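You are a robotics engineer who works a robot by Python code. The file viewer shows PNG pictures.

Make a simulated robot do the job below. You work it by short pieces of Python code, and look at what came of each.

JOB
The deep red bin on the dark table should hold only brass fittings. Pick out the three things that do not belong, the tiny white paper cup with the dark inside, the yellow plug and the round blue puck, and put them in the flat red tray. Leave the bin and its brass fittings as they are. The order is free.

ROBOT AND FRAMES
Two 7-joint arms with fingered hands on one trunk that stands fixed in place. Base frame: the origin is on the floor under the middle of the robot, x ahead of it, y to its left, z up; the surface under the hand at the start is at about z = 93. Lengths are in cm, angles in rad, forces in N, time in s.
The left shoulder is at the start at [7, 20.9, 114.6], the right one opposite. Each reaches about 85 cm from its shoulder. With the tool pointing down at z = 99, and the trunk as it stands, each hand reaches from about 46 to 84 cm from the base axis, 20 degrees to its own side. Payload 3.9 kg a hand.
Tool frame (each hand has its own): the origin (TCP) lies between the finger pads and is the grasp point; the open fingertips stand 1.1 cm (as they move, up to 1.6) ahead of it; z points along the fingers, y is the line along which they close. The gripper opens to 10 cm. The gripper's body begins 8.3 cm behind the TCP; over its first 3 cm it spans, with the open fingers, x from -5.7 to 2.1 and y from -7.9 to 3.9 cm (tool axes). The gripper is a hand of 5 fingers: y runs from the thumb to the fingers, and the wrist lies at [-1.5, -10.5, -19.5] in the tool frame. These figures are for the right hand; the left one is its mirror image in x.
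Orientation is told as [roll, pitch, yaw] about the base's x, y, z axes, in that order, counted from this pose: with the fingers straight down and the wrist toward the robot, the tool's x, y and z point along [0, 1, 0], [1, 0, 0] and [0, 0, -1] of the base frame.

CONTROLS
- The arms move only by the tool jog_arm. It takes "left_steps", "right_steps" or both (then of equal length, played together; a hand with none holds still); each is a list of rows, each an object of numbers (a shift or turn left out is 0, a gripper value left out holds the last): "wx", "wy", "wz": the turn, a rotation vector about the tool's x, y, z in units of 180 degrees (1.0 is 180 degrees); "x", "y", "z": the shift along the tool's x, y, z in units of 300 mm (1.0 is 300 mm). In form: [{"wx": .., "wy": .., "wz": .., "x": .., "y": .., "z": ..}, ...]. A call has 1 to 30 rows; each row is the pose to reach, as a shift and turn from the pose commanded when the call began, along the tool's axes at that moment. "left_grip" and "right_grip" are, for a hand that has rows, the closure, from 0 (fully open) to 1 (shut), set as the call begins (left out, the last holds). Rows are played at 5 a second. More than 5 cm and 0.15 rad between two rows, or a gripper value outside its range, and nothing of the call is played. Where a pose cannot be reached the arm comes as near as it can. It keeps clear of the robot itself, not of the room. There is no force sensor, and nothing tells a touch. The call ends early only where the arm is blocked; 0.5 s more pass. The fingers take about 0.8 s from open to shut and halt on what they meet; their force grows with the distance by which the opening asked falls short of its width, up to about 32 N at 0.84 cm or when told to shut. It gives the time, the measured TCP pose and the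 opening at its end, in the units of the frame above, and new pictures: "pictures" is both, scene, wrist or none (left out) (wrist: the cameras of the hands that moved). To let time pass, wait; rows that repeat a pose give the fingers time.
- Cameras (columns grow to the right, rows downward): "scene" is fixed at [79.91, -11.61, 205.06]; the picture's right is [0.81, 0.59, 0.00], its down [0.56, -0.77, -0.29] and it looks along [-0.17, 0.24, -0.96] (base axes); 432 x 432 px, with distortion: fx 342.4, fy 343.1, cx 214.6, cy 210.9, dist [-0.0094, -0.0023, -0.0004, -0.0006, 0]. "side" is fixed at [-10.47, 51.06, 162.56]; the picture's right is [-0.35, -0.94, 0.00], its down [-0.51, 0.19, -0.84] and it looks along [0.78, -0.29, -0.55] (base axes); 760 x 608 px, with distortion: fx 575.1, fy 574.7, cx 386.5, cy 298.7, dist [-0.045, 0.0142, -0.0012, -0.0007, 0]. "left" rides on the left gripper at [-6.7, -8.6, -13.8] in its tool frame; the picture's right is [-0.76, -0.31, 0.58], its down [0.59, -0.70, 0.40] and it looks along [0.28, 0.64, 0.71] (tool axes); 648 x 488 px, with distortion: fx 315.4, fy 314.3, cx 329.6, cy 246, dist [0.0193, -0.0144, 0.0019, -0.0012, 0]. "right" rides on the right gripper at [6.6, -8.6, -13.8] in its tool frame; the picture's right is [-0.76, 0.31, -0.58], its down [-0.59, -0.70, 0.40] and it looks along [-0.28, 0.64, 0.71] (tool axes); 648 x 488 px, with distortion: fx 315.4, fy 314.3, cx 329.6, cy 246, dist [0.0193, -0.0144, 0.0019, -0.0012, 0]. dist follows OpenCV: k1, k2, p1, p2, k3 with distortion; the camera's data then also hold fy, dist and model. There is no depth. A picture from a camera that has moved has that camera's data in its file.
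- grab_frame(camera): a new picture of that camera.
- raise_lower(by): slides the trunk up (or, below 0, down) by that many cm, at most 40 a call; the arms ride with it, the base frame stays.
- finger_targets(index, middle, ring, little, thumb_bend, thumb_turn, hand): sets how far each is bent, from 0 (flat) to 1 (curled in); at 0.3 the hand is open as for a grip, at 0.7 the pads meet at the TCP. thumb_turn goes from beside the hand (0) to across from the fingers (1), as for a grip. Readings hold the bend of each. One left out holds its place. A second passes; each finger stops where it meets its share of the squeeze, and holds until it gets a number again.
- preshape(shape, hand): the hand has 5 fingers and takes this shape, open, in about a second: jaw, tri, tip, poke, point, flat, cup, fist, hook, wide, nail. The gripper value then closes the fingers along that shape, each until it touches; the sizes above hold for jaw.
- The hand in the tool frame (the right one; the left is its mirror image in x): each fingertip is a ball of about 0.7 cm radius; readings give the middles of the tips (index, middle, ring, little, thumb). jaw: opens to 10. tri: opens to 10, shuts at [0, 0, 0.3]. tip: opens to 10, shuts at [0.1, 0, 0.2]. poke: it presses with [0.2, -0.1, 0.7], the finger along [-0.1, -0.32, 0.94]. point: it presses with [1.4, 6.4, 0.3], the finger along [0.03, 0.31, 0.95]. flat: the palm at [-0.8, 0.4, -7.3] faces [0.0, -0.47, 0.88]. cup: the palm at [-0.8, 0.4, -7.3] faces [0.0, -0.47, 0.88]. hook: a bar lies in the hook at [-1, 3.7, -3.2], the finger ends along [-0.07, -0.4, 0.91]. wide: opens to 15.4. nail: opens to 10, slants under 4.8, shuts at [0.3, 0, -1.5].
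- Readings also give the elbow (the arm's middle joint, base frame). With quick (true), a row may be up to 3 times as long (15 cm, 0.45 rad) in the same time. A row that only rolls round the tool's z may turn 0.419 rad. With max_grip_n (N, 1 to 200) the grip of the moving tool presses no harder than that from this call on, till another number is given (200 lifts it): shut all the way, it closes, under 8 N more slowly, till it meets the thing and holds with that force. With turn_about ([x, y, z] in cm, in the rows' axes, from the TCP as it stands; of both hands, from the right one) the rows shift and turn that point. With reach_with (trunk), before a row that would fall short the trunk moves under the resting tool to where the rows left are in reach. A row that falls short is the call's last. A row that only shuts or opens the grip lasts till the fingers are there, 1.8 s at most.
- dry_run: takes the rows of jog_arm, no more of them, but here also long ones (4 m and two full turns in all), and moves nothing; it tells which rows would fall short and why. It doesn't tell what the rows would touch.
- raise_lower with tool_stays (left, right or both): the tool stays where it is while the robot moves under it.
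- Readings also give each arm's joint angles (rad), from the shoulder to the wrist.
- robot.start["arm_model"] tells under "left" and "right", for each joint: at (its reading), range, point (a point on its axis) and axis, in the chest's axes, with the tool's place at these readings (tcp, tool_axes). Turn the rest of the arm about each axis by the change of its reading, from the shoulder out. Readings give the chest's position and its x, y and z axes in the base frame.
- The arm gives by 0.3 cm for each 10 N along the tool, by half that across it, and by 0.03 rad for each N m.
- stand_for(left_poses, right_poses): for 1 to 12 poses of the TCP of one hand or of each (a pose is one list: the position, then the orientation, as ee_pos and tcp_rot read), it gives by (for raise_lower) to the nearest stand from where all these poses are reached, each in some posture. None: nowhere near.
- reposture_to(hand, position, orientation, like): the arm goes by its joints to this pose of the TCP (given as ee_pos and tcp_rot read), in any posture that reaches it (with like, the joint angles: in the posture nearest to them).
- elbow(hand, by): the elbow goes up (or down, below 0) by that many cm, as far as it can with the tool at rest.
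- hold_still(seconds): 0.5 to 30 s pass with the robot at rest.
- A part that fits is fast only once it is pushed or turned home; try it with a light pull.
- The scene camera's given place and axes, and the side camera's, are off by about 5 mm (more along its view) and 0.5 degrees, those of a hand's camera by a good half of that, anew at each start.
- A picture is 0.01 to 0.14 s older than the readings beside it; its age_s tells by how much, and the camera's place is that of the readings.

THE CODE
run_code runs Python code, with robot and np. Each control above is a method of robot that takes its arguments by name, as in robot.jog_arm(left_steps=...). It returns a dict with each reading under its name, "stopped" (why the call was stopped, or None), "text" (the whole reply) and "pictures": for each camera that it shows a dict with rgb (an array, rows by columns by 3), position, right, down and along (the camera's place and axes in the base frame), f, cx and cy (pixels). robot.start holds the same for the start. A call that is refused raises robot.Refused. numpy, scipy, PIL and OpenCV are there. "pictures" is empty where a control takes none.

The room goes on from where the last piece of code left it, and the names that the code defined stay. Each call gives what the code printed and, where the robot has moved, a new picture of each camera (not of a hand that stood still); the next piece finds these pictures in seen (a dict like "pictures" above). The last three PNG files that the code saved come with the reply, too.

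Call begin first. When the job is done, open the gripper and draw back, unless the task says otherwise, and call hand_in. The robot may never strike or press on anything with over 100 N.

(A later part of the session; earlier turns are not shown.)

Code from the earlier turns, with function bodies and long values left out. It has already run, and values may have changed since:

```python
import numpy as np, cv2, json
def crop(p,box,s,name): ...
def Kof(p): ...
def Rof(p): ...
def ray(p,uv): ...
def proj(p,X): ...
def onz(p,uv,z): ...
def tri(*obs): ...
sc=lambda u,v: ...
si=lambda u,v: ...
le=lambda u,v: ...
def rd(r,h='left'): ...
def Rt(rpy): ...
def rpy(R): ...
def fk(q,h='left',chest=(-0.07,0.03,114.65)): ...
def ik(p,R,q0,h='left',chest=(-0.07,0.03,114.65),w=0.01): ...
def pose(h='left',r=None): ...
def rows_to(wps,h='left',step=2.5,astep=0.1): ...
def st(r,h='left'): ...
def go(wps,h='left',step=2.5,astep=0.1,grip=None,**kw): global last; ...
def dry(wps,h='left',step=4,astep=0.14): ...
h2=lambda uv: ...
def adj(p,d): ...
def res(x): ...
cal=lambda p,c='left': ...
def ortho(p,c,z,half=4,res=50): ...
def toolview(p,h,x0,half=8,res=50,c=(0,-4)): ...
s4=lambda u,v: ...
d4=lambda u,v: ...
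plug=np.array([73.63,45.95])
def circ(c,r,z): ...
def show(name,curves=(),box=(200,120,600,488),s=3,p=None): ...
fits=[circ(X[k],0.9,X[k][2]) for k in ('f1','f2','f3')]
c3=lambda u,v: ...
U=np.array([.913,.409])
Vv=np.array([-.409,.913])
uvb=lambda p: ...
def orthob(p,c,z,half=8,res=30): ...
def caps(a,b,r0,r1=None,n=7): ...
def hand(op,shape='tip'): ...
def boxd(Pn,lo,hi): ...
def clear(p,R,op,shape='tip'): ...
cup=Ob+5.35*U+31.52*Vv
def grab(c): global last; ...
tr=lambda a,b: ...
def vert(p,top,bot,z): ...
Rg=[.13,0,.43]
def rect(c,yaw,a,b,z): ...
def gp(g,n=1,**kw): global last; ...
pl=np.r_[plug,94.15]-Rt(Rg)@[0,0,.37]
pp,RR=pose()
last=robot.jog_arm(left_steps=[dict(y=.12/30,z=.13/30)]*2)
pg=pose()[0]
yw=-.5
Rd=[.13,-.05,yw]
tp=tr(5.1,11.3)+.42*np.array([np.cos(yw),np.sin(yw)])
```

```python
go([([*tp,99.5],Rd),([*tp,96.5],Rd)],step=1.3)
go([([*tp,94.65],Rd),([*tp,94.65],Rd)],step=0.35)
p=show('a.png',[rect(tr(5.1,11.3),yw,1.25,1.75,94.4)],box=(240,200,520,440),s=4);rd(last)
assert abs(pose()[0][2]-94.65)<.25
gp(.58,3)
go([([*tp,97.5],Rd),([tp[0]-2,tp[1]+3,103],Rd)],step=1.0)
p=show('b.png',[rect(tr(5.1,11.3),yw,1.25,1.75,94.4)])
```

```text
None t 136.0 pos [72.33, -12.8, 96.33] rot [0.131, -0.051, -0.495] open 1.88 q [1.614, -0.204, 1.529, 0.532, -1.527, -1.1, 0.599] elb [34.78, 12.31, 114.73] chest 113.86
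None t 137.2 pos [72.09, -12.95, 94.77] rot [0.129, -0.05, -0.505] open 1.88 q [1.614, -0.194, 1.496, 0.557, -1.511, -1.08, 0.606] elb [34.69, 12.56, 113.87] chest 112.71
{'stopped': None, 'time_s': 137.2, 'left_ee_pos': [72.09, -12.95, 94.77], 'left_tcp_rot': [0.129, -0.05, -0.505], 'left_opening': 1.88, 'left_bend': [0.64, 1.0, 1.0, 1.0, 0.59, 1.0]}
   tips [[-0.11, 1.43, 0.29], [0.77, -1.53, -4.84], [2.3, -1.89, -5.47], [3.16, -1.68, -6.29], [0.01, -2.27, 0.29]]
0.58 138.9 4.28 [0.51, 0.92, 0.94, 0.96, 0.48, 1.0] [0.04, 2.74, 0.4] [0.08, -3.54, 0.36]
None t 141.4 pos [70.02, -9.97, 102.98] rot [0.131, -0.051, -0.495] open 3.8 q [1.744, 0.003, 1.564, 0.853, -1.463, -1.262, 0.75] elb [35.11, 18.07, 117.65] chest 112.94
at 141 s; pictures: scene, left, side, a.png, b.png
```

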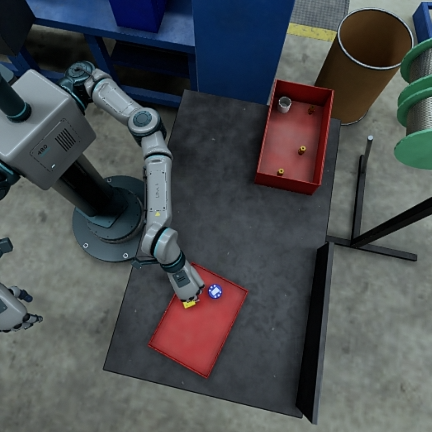

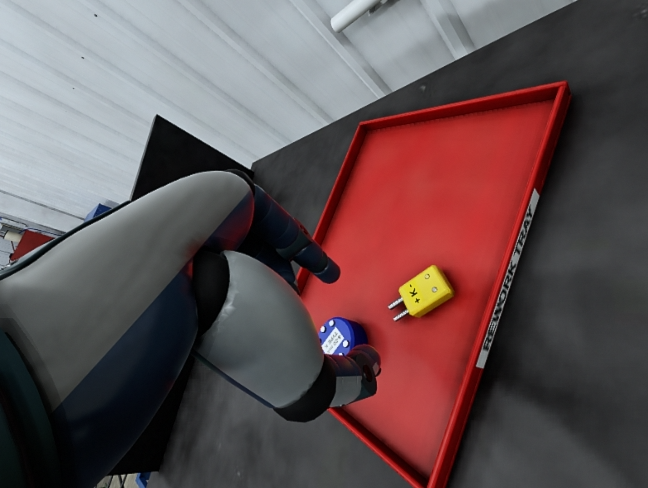

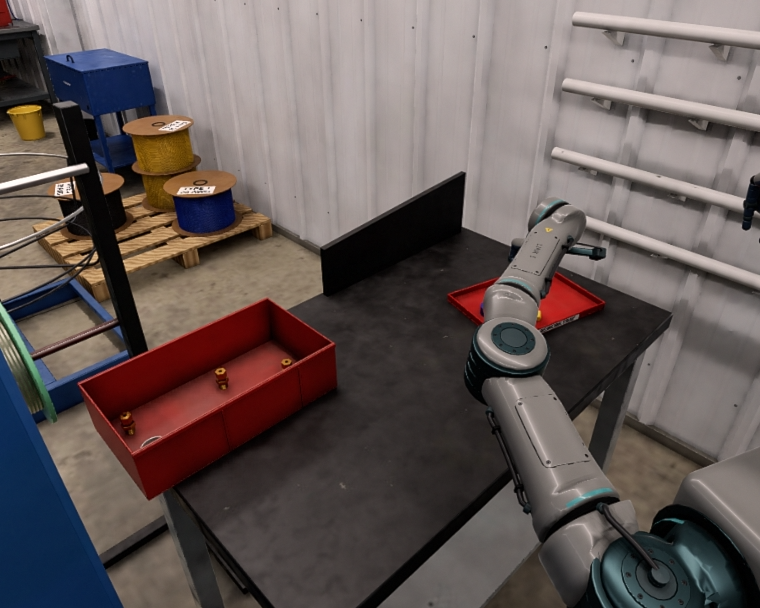

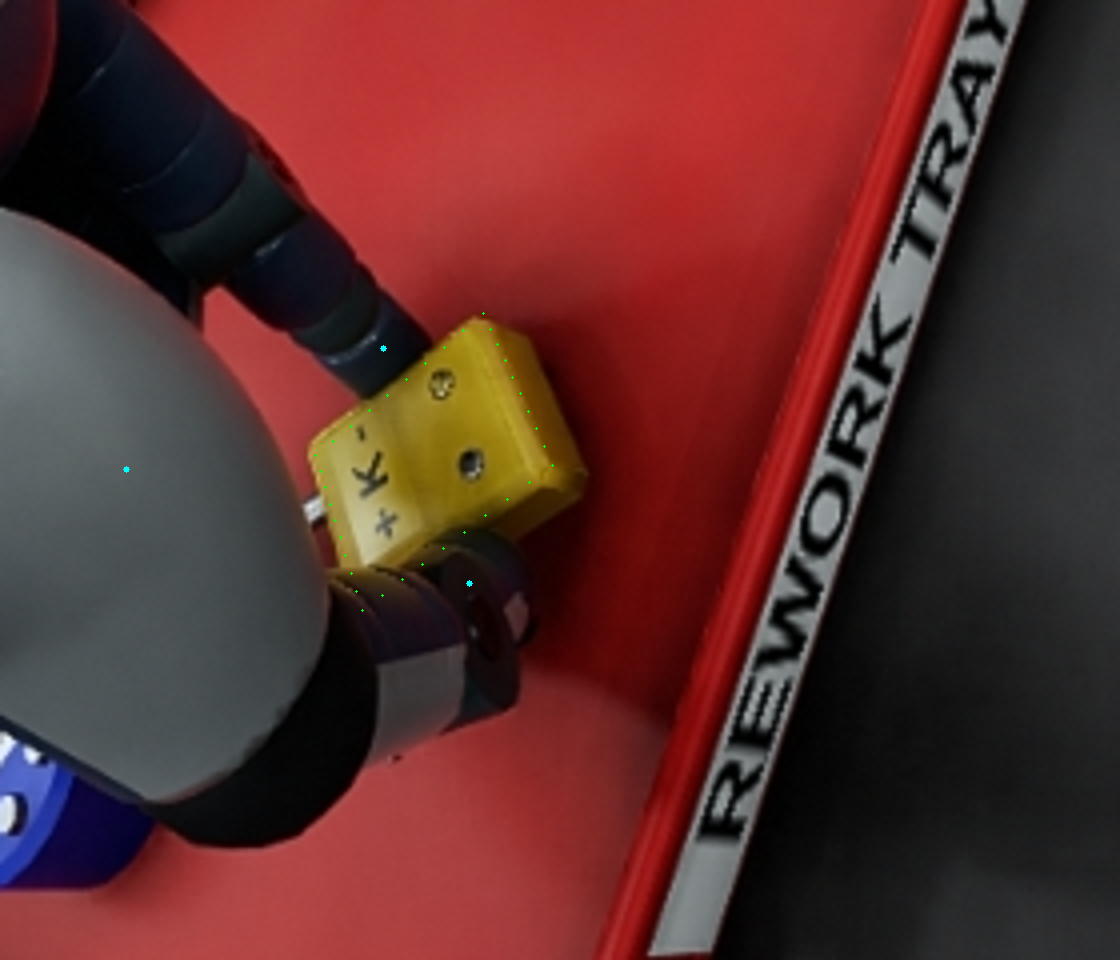

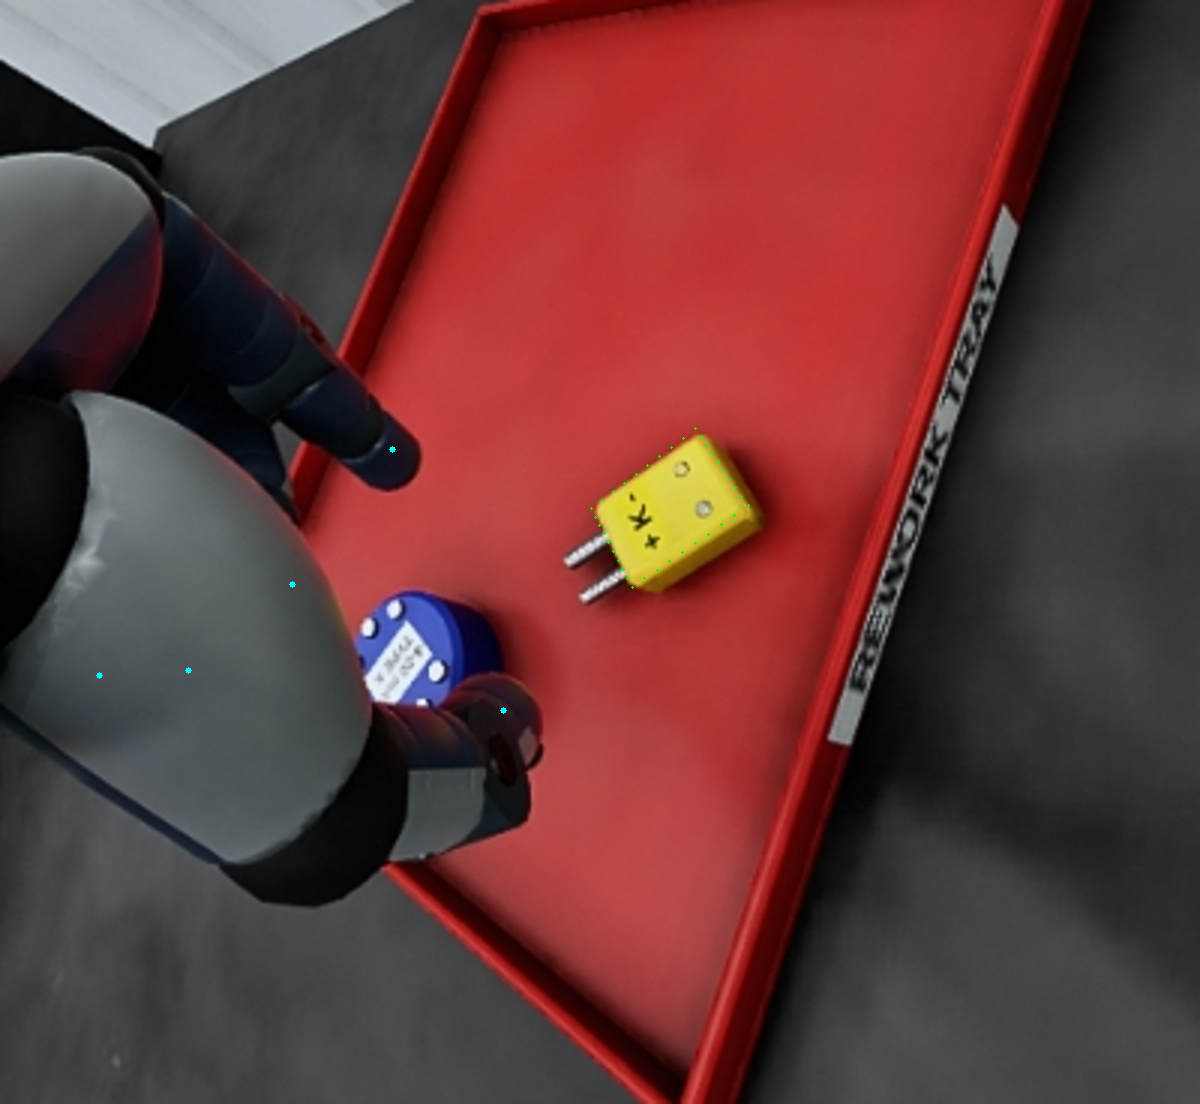

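```python
go([([66,5,110],[.13,0,-.2]),([62,35,111],[.15,0,0.07])],step=3)
yc=.421-.35;Rc=[.2,0,yc]
def cuptcp(cup,z=96.35): return np.r_[cup+2.12*np.array([np.cos(yc),np.sin(yc)]),z]-Rt(Rc)@[0,0,.33]
pc_=cuptcp(cup);print(pc_,clear(pc_,Rt(Rc),1.8))
go([([pc_[0],pc_[1],109],Rc)],step=3)
gp(.83,3,max_grip_n=6)
dry([(pc_,Rc)],step=1.5)
p=show('a.png',[circ(cup,2.2,97.5)]+fits)
```

```text
None t 145.5 pos [62.19, 35.09, 110.95] rot [0.151, 0.004, 0.066] open 3.8 q [1.979, 1.068, 1.517, 1.511, -1.319, -1.653, 0.953] elb [22.29, 44.78, 119.54] chest 113.19
[59.71 62.75 96.67] {'near': 1.04, 'far': 8.15, 'left': 1.51, 'right': 23.18, 'f1': 3.81, 'f2': 12.47, 'f3': 21.02}
None t 148.0 pos [59.82, 62.69, 109.0] rot [0.193, -0.003, 0.069] open 3.8 q [1.92, 1.166, 1.566, 0.843, -1.25, -1.452, 0.082] elb [19.92, 46.2, 117.83] chest 113.13
0.83 149.9 1.43 [0.63, 0.91, 0.94, 0.96, 0.65, 1.0] [-0.12, 1.43, 0.26] [-0.02, -1.59, 0.28]
every row is in reach
left fingertips at the last pose, as now bent (base frame): [[61.1, 63.0, 96.4], [58.4, 63.0, 100.0], [57.9, 64.2, 101.2], [57.8, 65.0, 102.3], [58.0, 62.8, 96.4]]
at 150 s; pictures: scene, left, side, a.png
```

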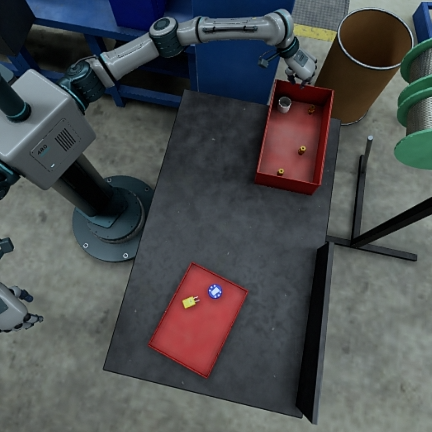

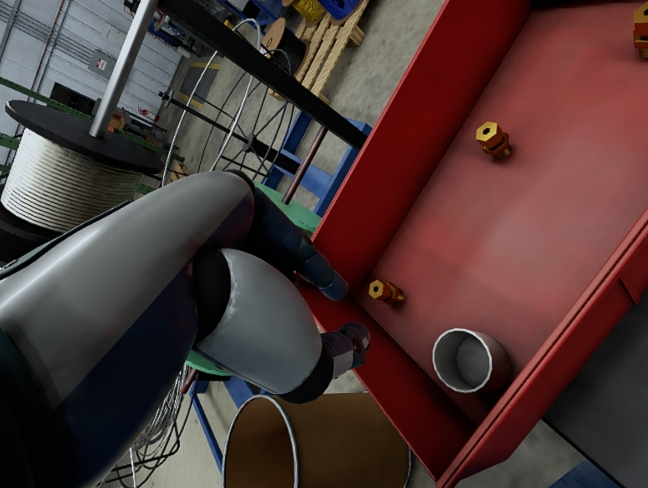

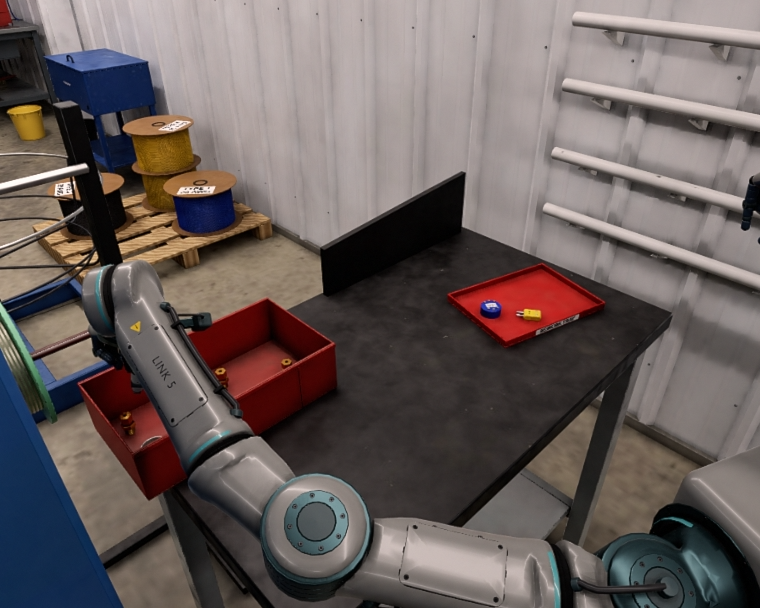

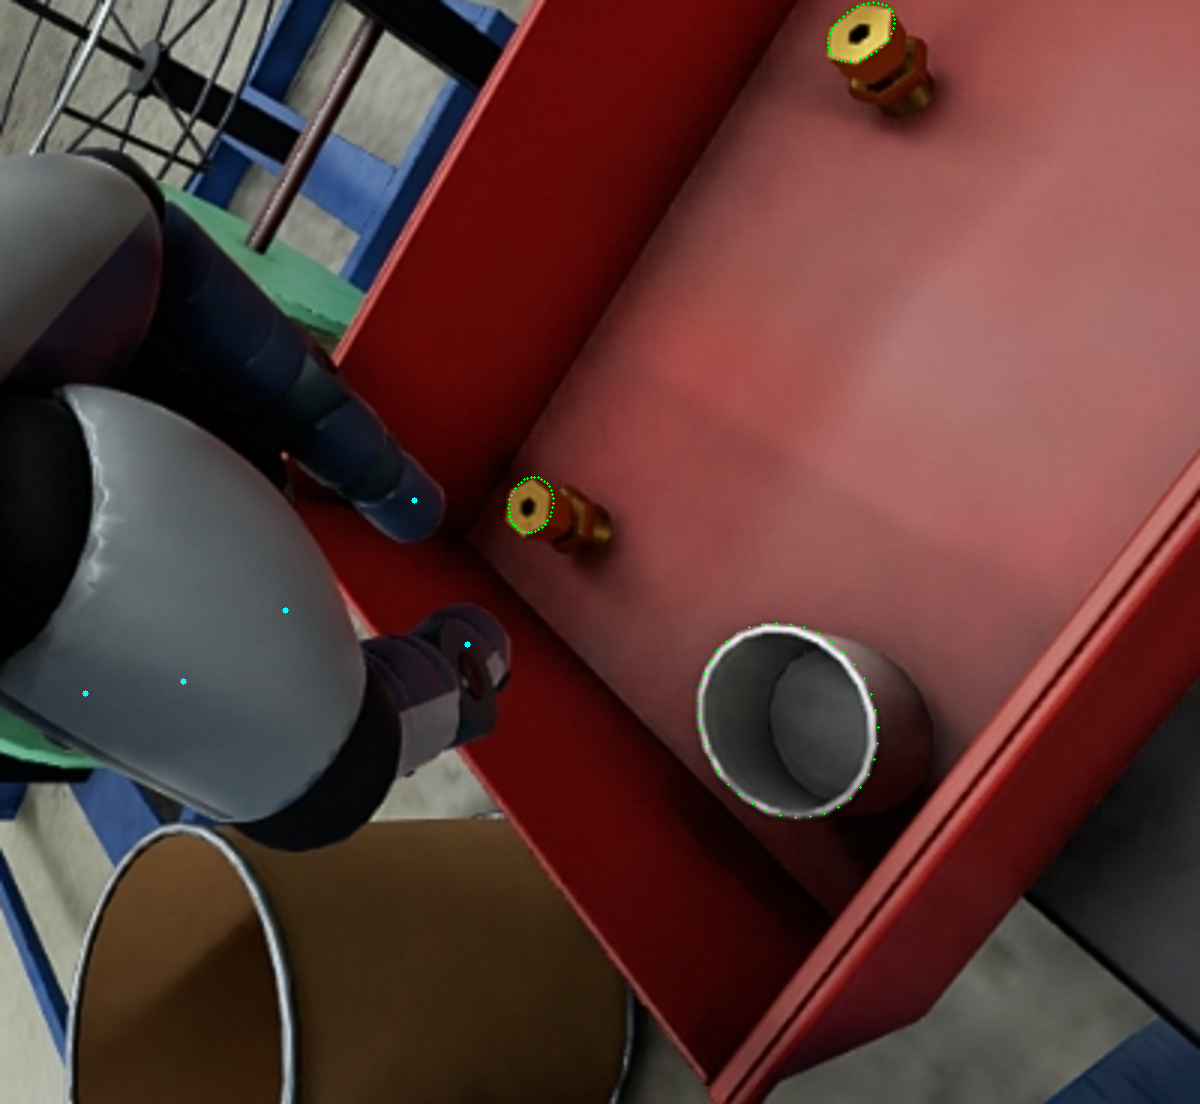

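```python
pc_=pc_+Rt(Rc)@[0,.12,0]
go([([pc_[0],pc_[1],103],Rc)],step=1.2)
p=show('a.png',[circ(cup,2.2,97.5)]+fits)
go([([pc_[0],pc_[1],99.3],Rc)],step=.7)
p=show('b.png',[circ(cup,2.2,97.5)]+fits)
crop(grab('scene'),(230,40,360,170),7,'c.png')
```

```text
None t 151.6 pos [59.72, 62.91, 103.11] rot [0.202, -0.001, 0.07] open 1.72 q [1.782, 1.241, 1.58, 0.951, -1.297, -1.307, 0.075] elb [18.73, 47.27, 115.7] chest 113.13
None t 153.2 pos [59.83, 62.69, 99.17] rot [0.204, 0.001, 0.07] open 1.72 q [1.726, 1.271, 1.534, 0.997, -1.306, -1.197, 0.065] elb [18.2, 47.52, 115.08] chest 113.13
at 153 s; pictures: scene, left, side, a.png, b.png, c.png
```

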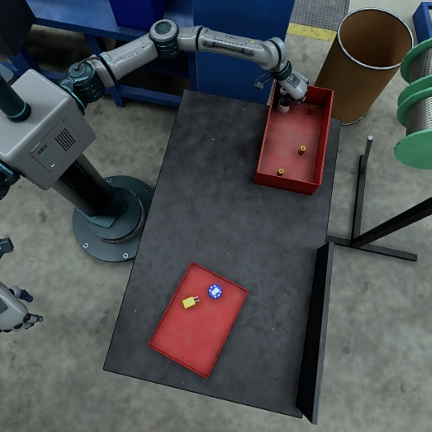

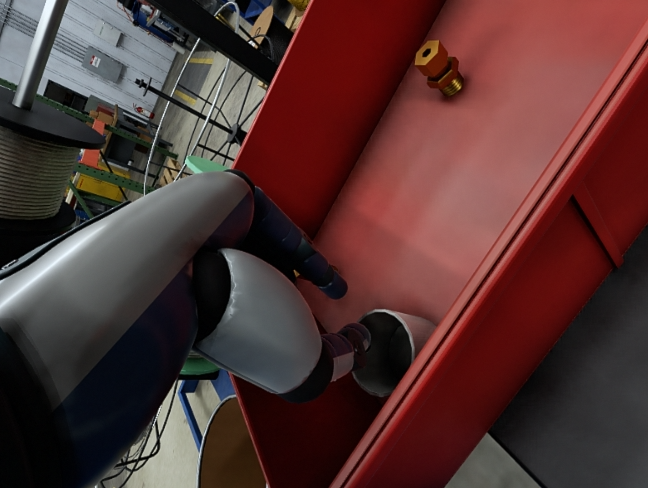

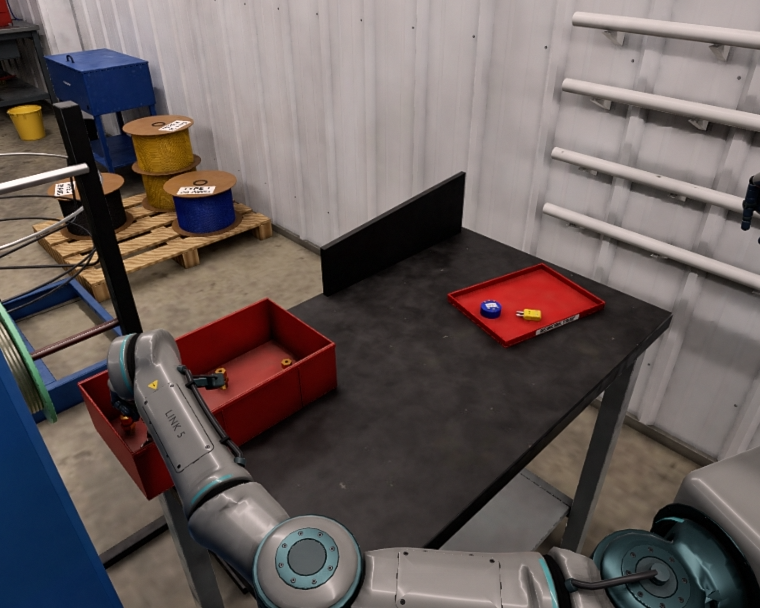

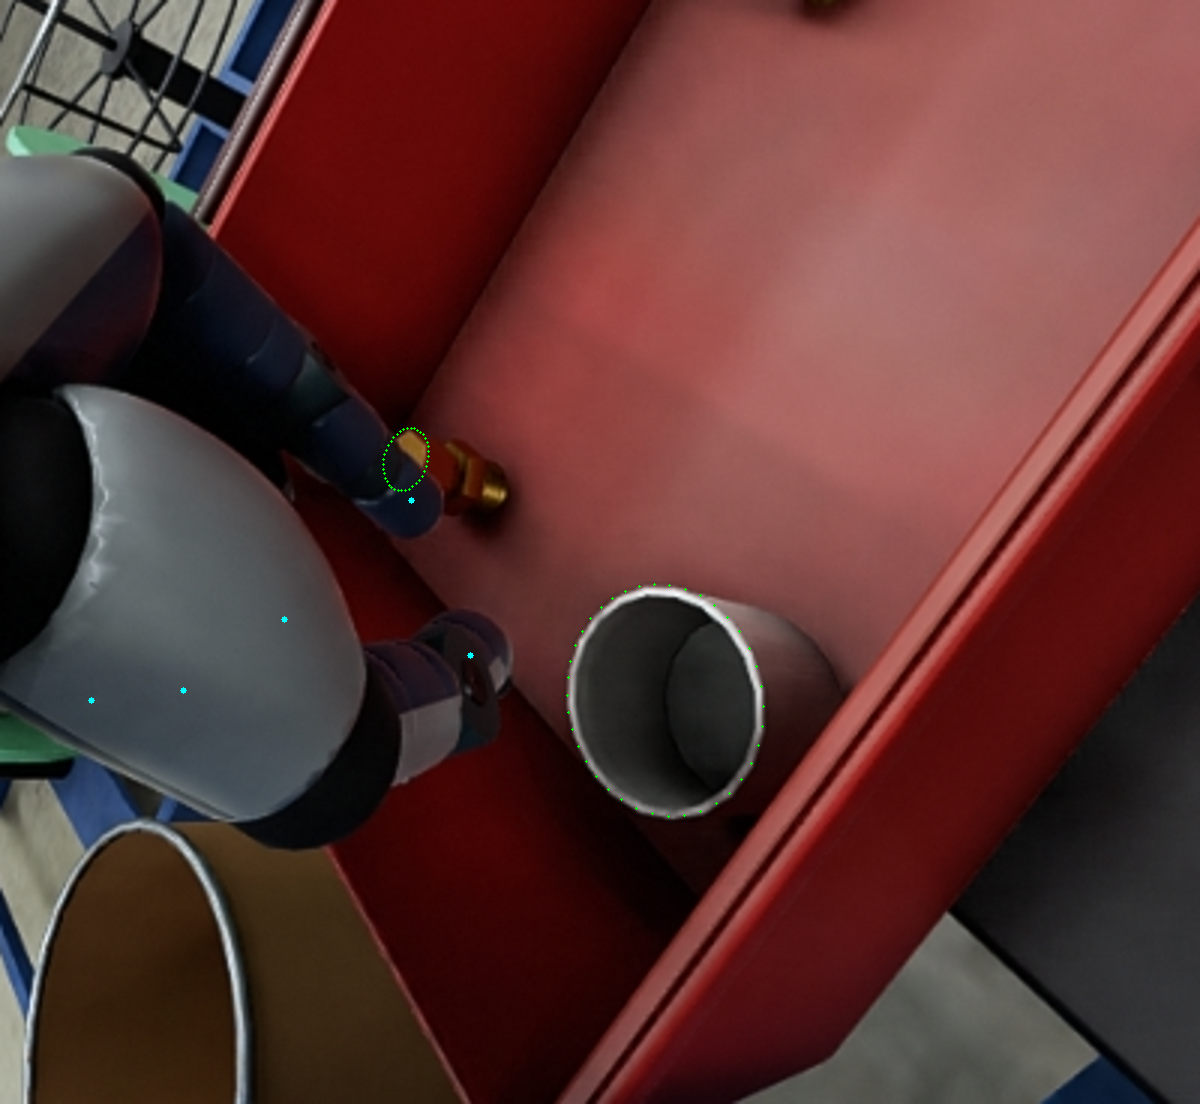

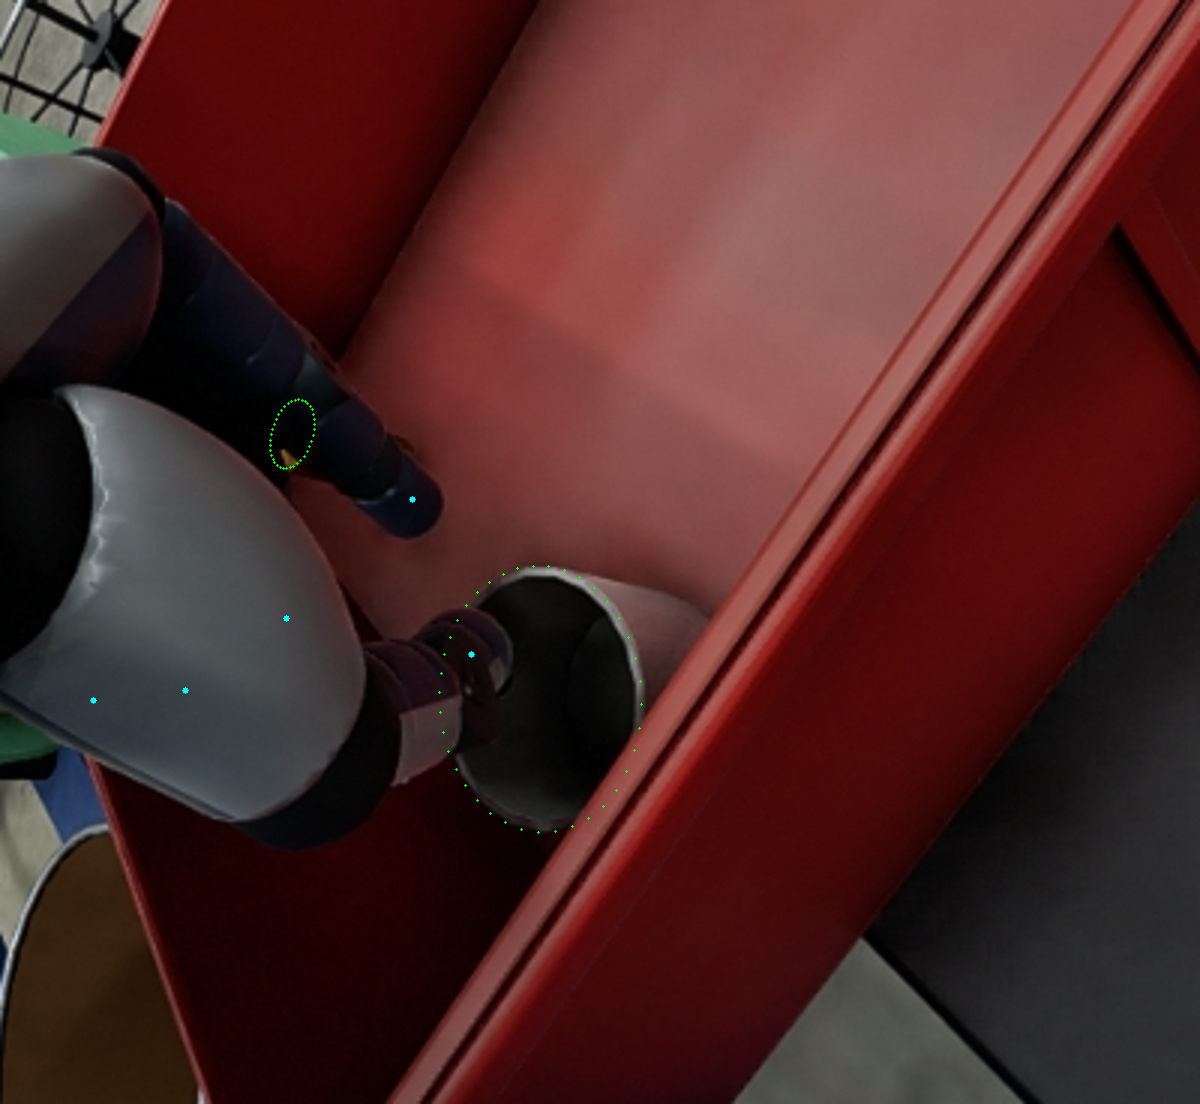

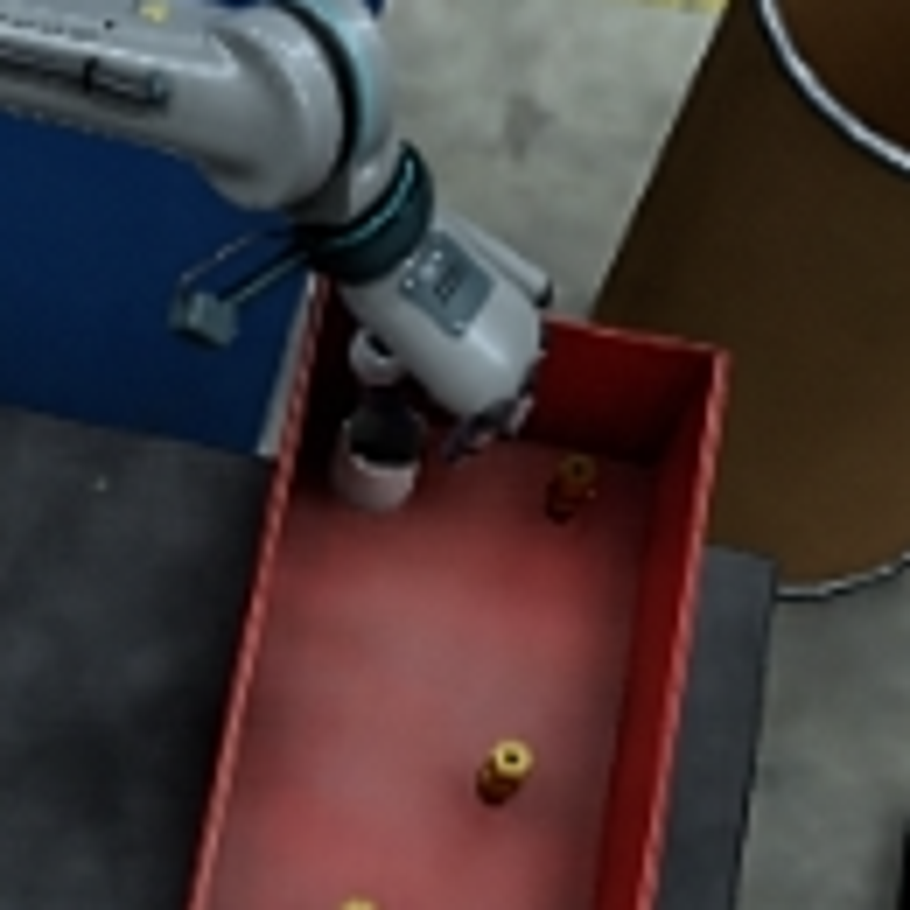

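```python
go([([pc_[0],pc_[1],96.62],Rc)]*2,step=.4)
p=show('a.png',[circ(cup,2.2,97.5)]+fits);rd(last)
pp,RR=pose();tw=pp+np.array(last['left_fingertips'])@RR.T;print(tw,np.linalg.norm(tw[:,:2]-cup,axis=1),clear(pp,RR,1.8))
crop(grab('scene'),(230,40,360,170),7,'c.png')
```

```text
None t 154.9 pos [59.81, 62.84, 96.64] rot [0.202, -0.001, 0.07] open 1.72 q [1.688, 1.283, 1.504, 1.011, -1.309, -1.121, 0.047] elb [17.95, 47.69, 114.3] chest 113.13
{'stopped': None, 'time_s': 154.9, 'left_ee_pos': [59.81, 62.84, 96.64], 'left_tcp_rot': [0.202, -0.001, 0.07], 'left_opening': 1.72, 'left_bend': [0.62, 0.91, 0.94, 0.96, 0.63, 1.0]}
   tips [[-0.14, 1.6, 0.27], [0.93, -1.26, -3.27], [2.38, -1.76, -4.05], [3.24, -1.6, -4.94], [-0.06, -1.68, 0.26]]
[[ 61.41  62.87  96.35]
 [ 58.53  63.01 100.03]
 [ 57.94  64.23 101.08]
 [ 58.06  64.91 102.13]
 [ 58.13  62.72  96.37]] [3.82 1.   1.6  2.29 0.54] {'near': 1.16, 'far': 8.03, 'left': 1.48, 'right': 23.18, 'f1': 3.71, 'f2': 12.45, 'f3': 21.05}
at 155 s; pictures: scene, left, side, a.png, c.png
```

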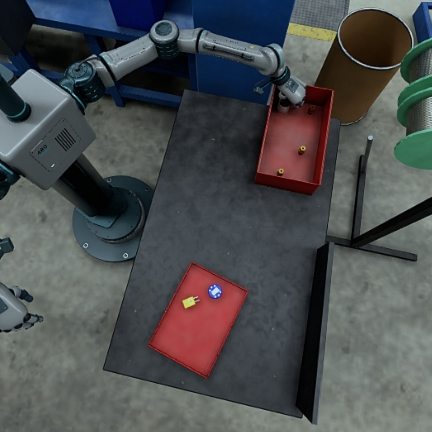

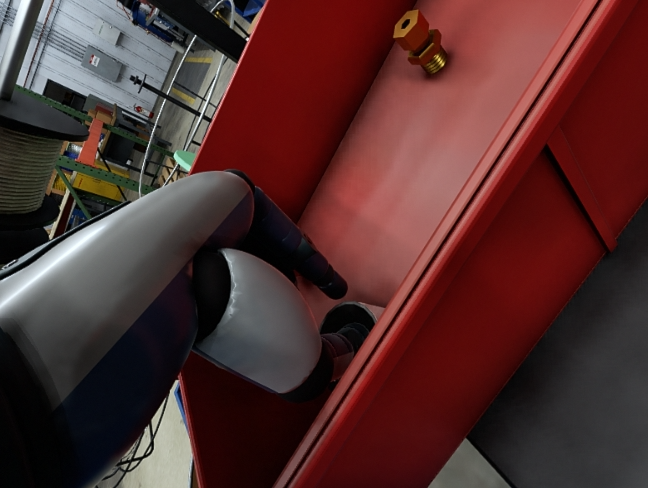

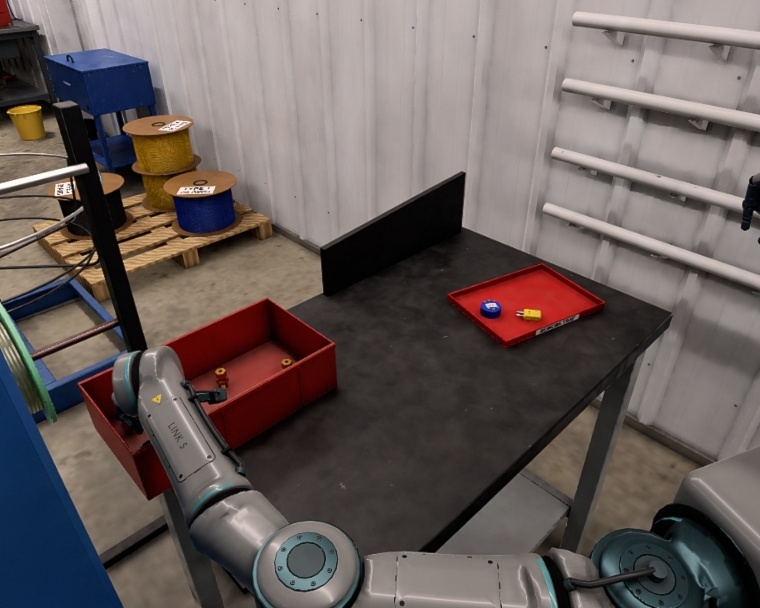

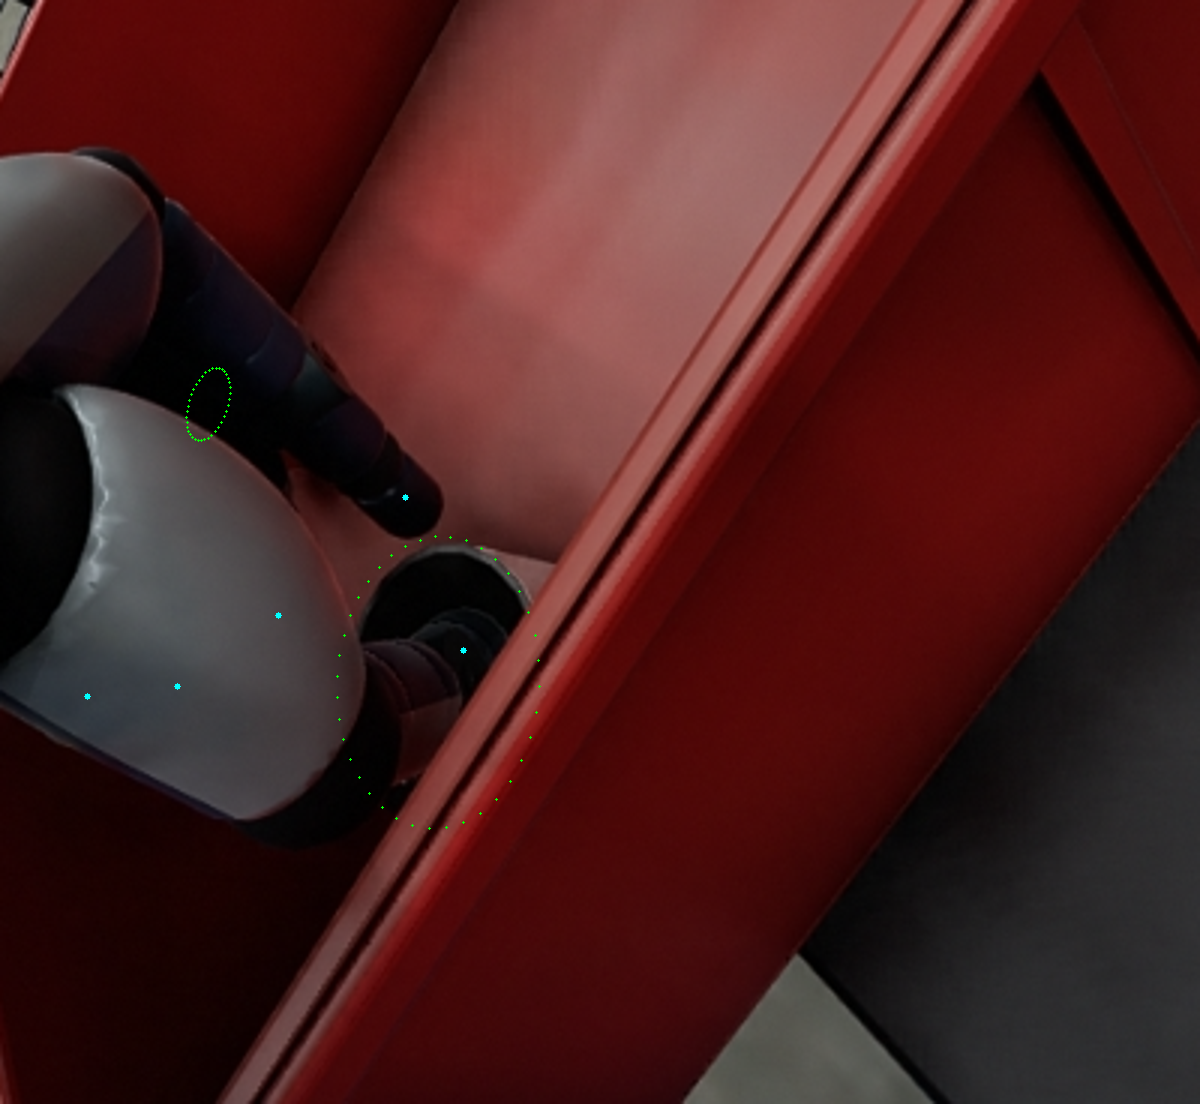

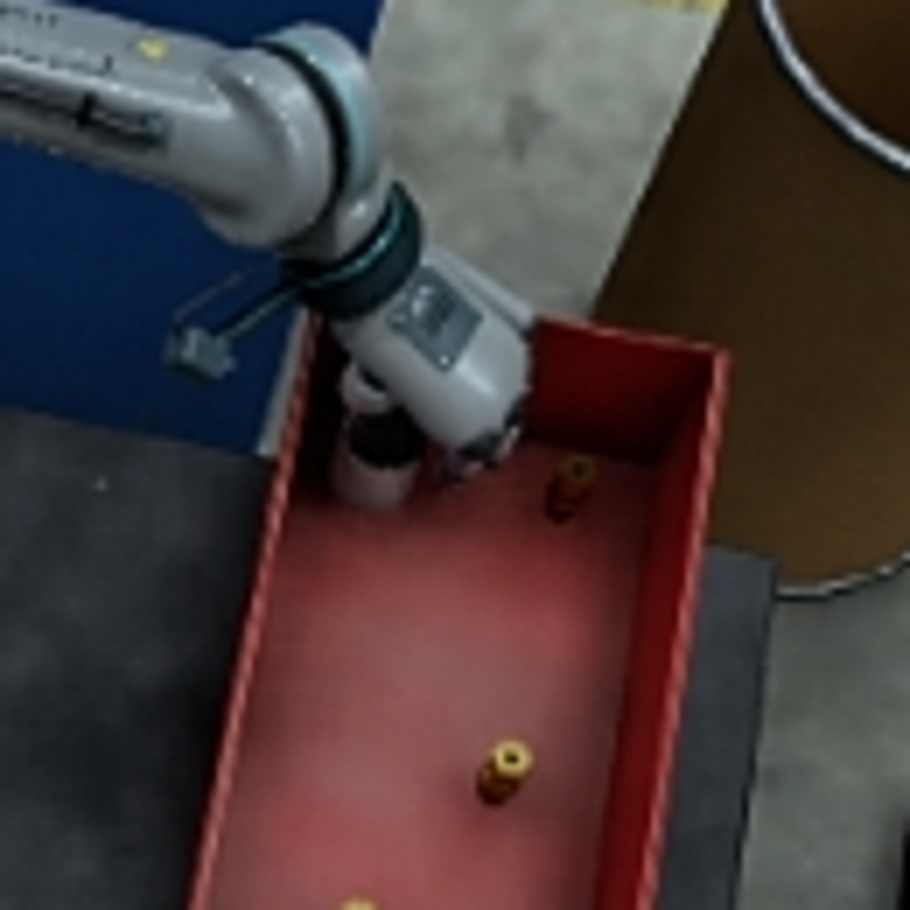

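```python
gp(1,4,max_grip_n=4);st(last)
p=show('a.png',[circ(cup,2.2,97.5)],box=(240,200,520,440),s=4)
pg=pose()[0];zg_cup=pg[2]
go([(pg+[0,0,1.0],Rc),(pg+np.r_[3*U-2.5*Vv,1.2],Rc)],step=.5)
p=show('b.png',[circ(cup+3*U-2.5*Vv,2.2,98.7),circ(cup+3*U-2.5*Vv,2.15,94.5)],box=(240,200,520,440),s=4);rd(last)
crop(grab('scene'),(230,40,360,170),7,'c.png')
```

```text
1 157.4 0.0 [0.7, 0.91, 0.94, 0.96, 0.7, 1.0] [-0.23, 0.73, 0.23] [-0.13, -0.65, 0.26]
None t 157.4 pos [59.8, 62.83, 96.63] rot [0.202, -0.001, 0.07] open 0.0 q [1.688, 1.283, 1.504, 1.011, -1.307, -1.121, 0.047] elb [17.95, 47.69, 114.3] chest 113.13
None t 159.8 pos [63.68, 61.88, 97.71] rot [0.202, 0.001, 0.07] open 0.32 q [1.7, 1.108, 1.496, 0.794, -1.262, -1.138, 0.0] elb [22.58, 45.26, 114.77] chest 113.13
{'stopped': None, 'time_s': 159.8, 'left_ee_pos': [63.68, 61.88, 97.71], 'left_tcp_rot': [0.202, 0.001, 0.07], 'left_opening': 0.32, 'left_bend': [0.71, 0.97, 0.99, 1.0, 0.7, 1.0]}
   tips [[-0.23, 0.7, 0.14], [0.84, -1.4, -4.22], [2.28, -1.89, -5.06], [3.12, -1.73, -5.83], [-0.15, -0.63, 0.27]]
at 160 s; pictures: scene, left, side, a.png, b.png, c.png
```

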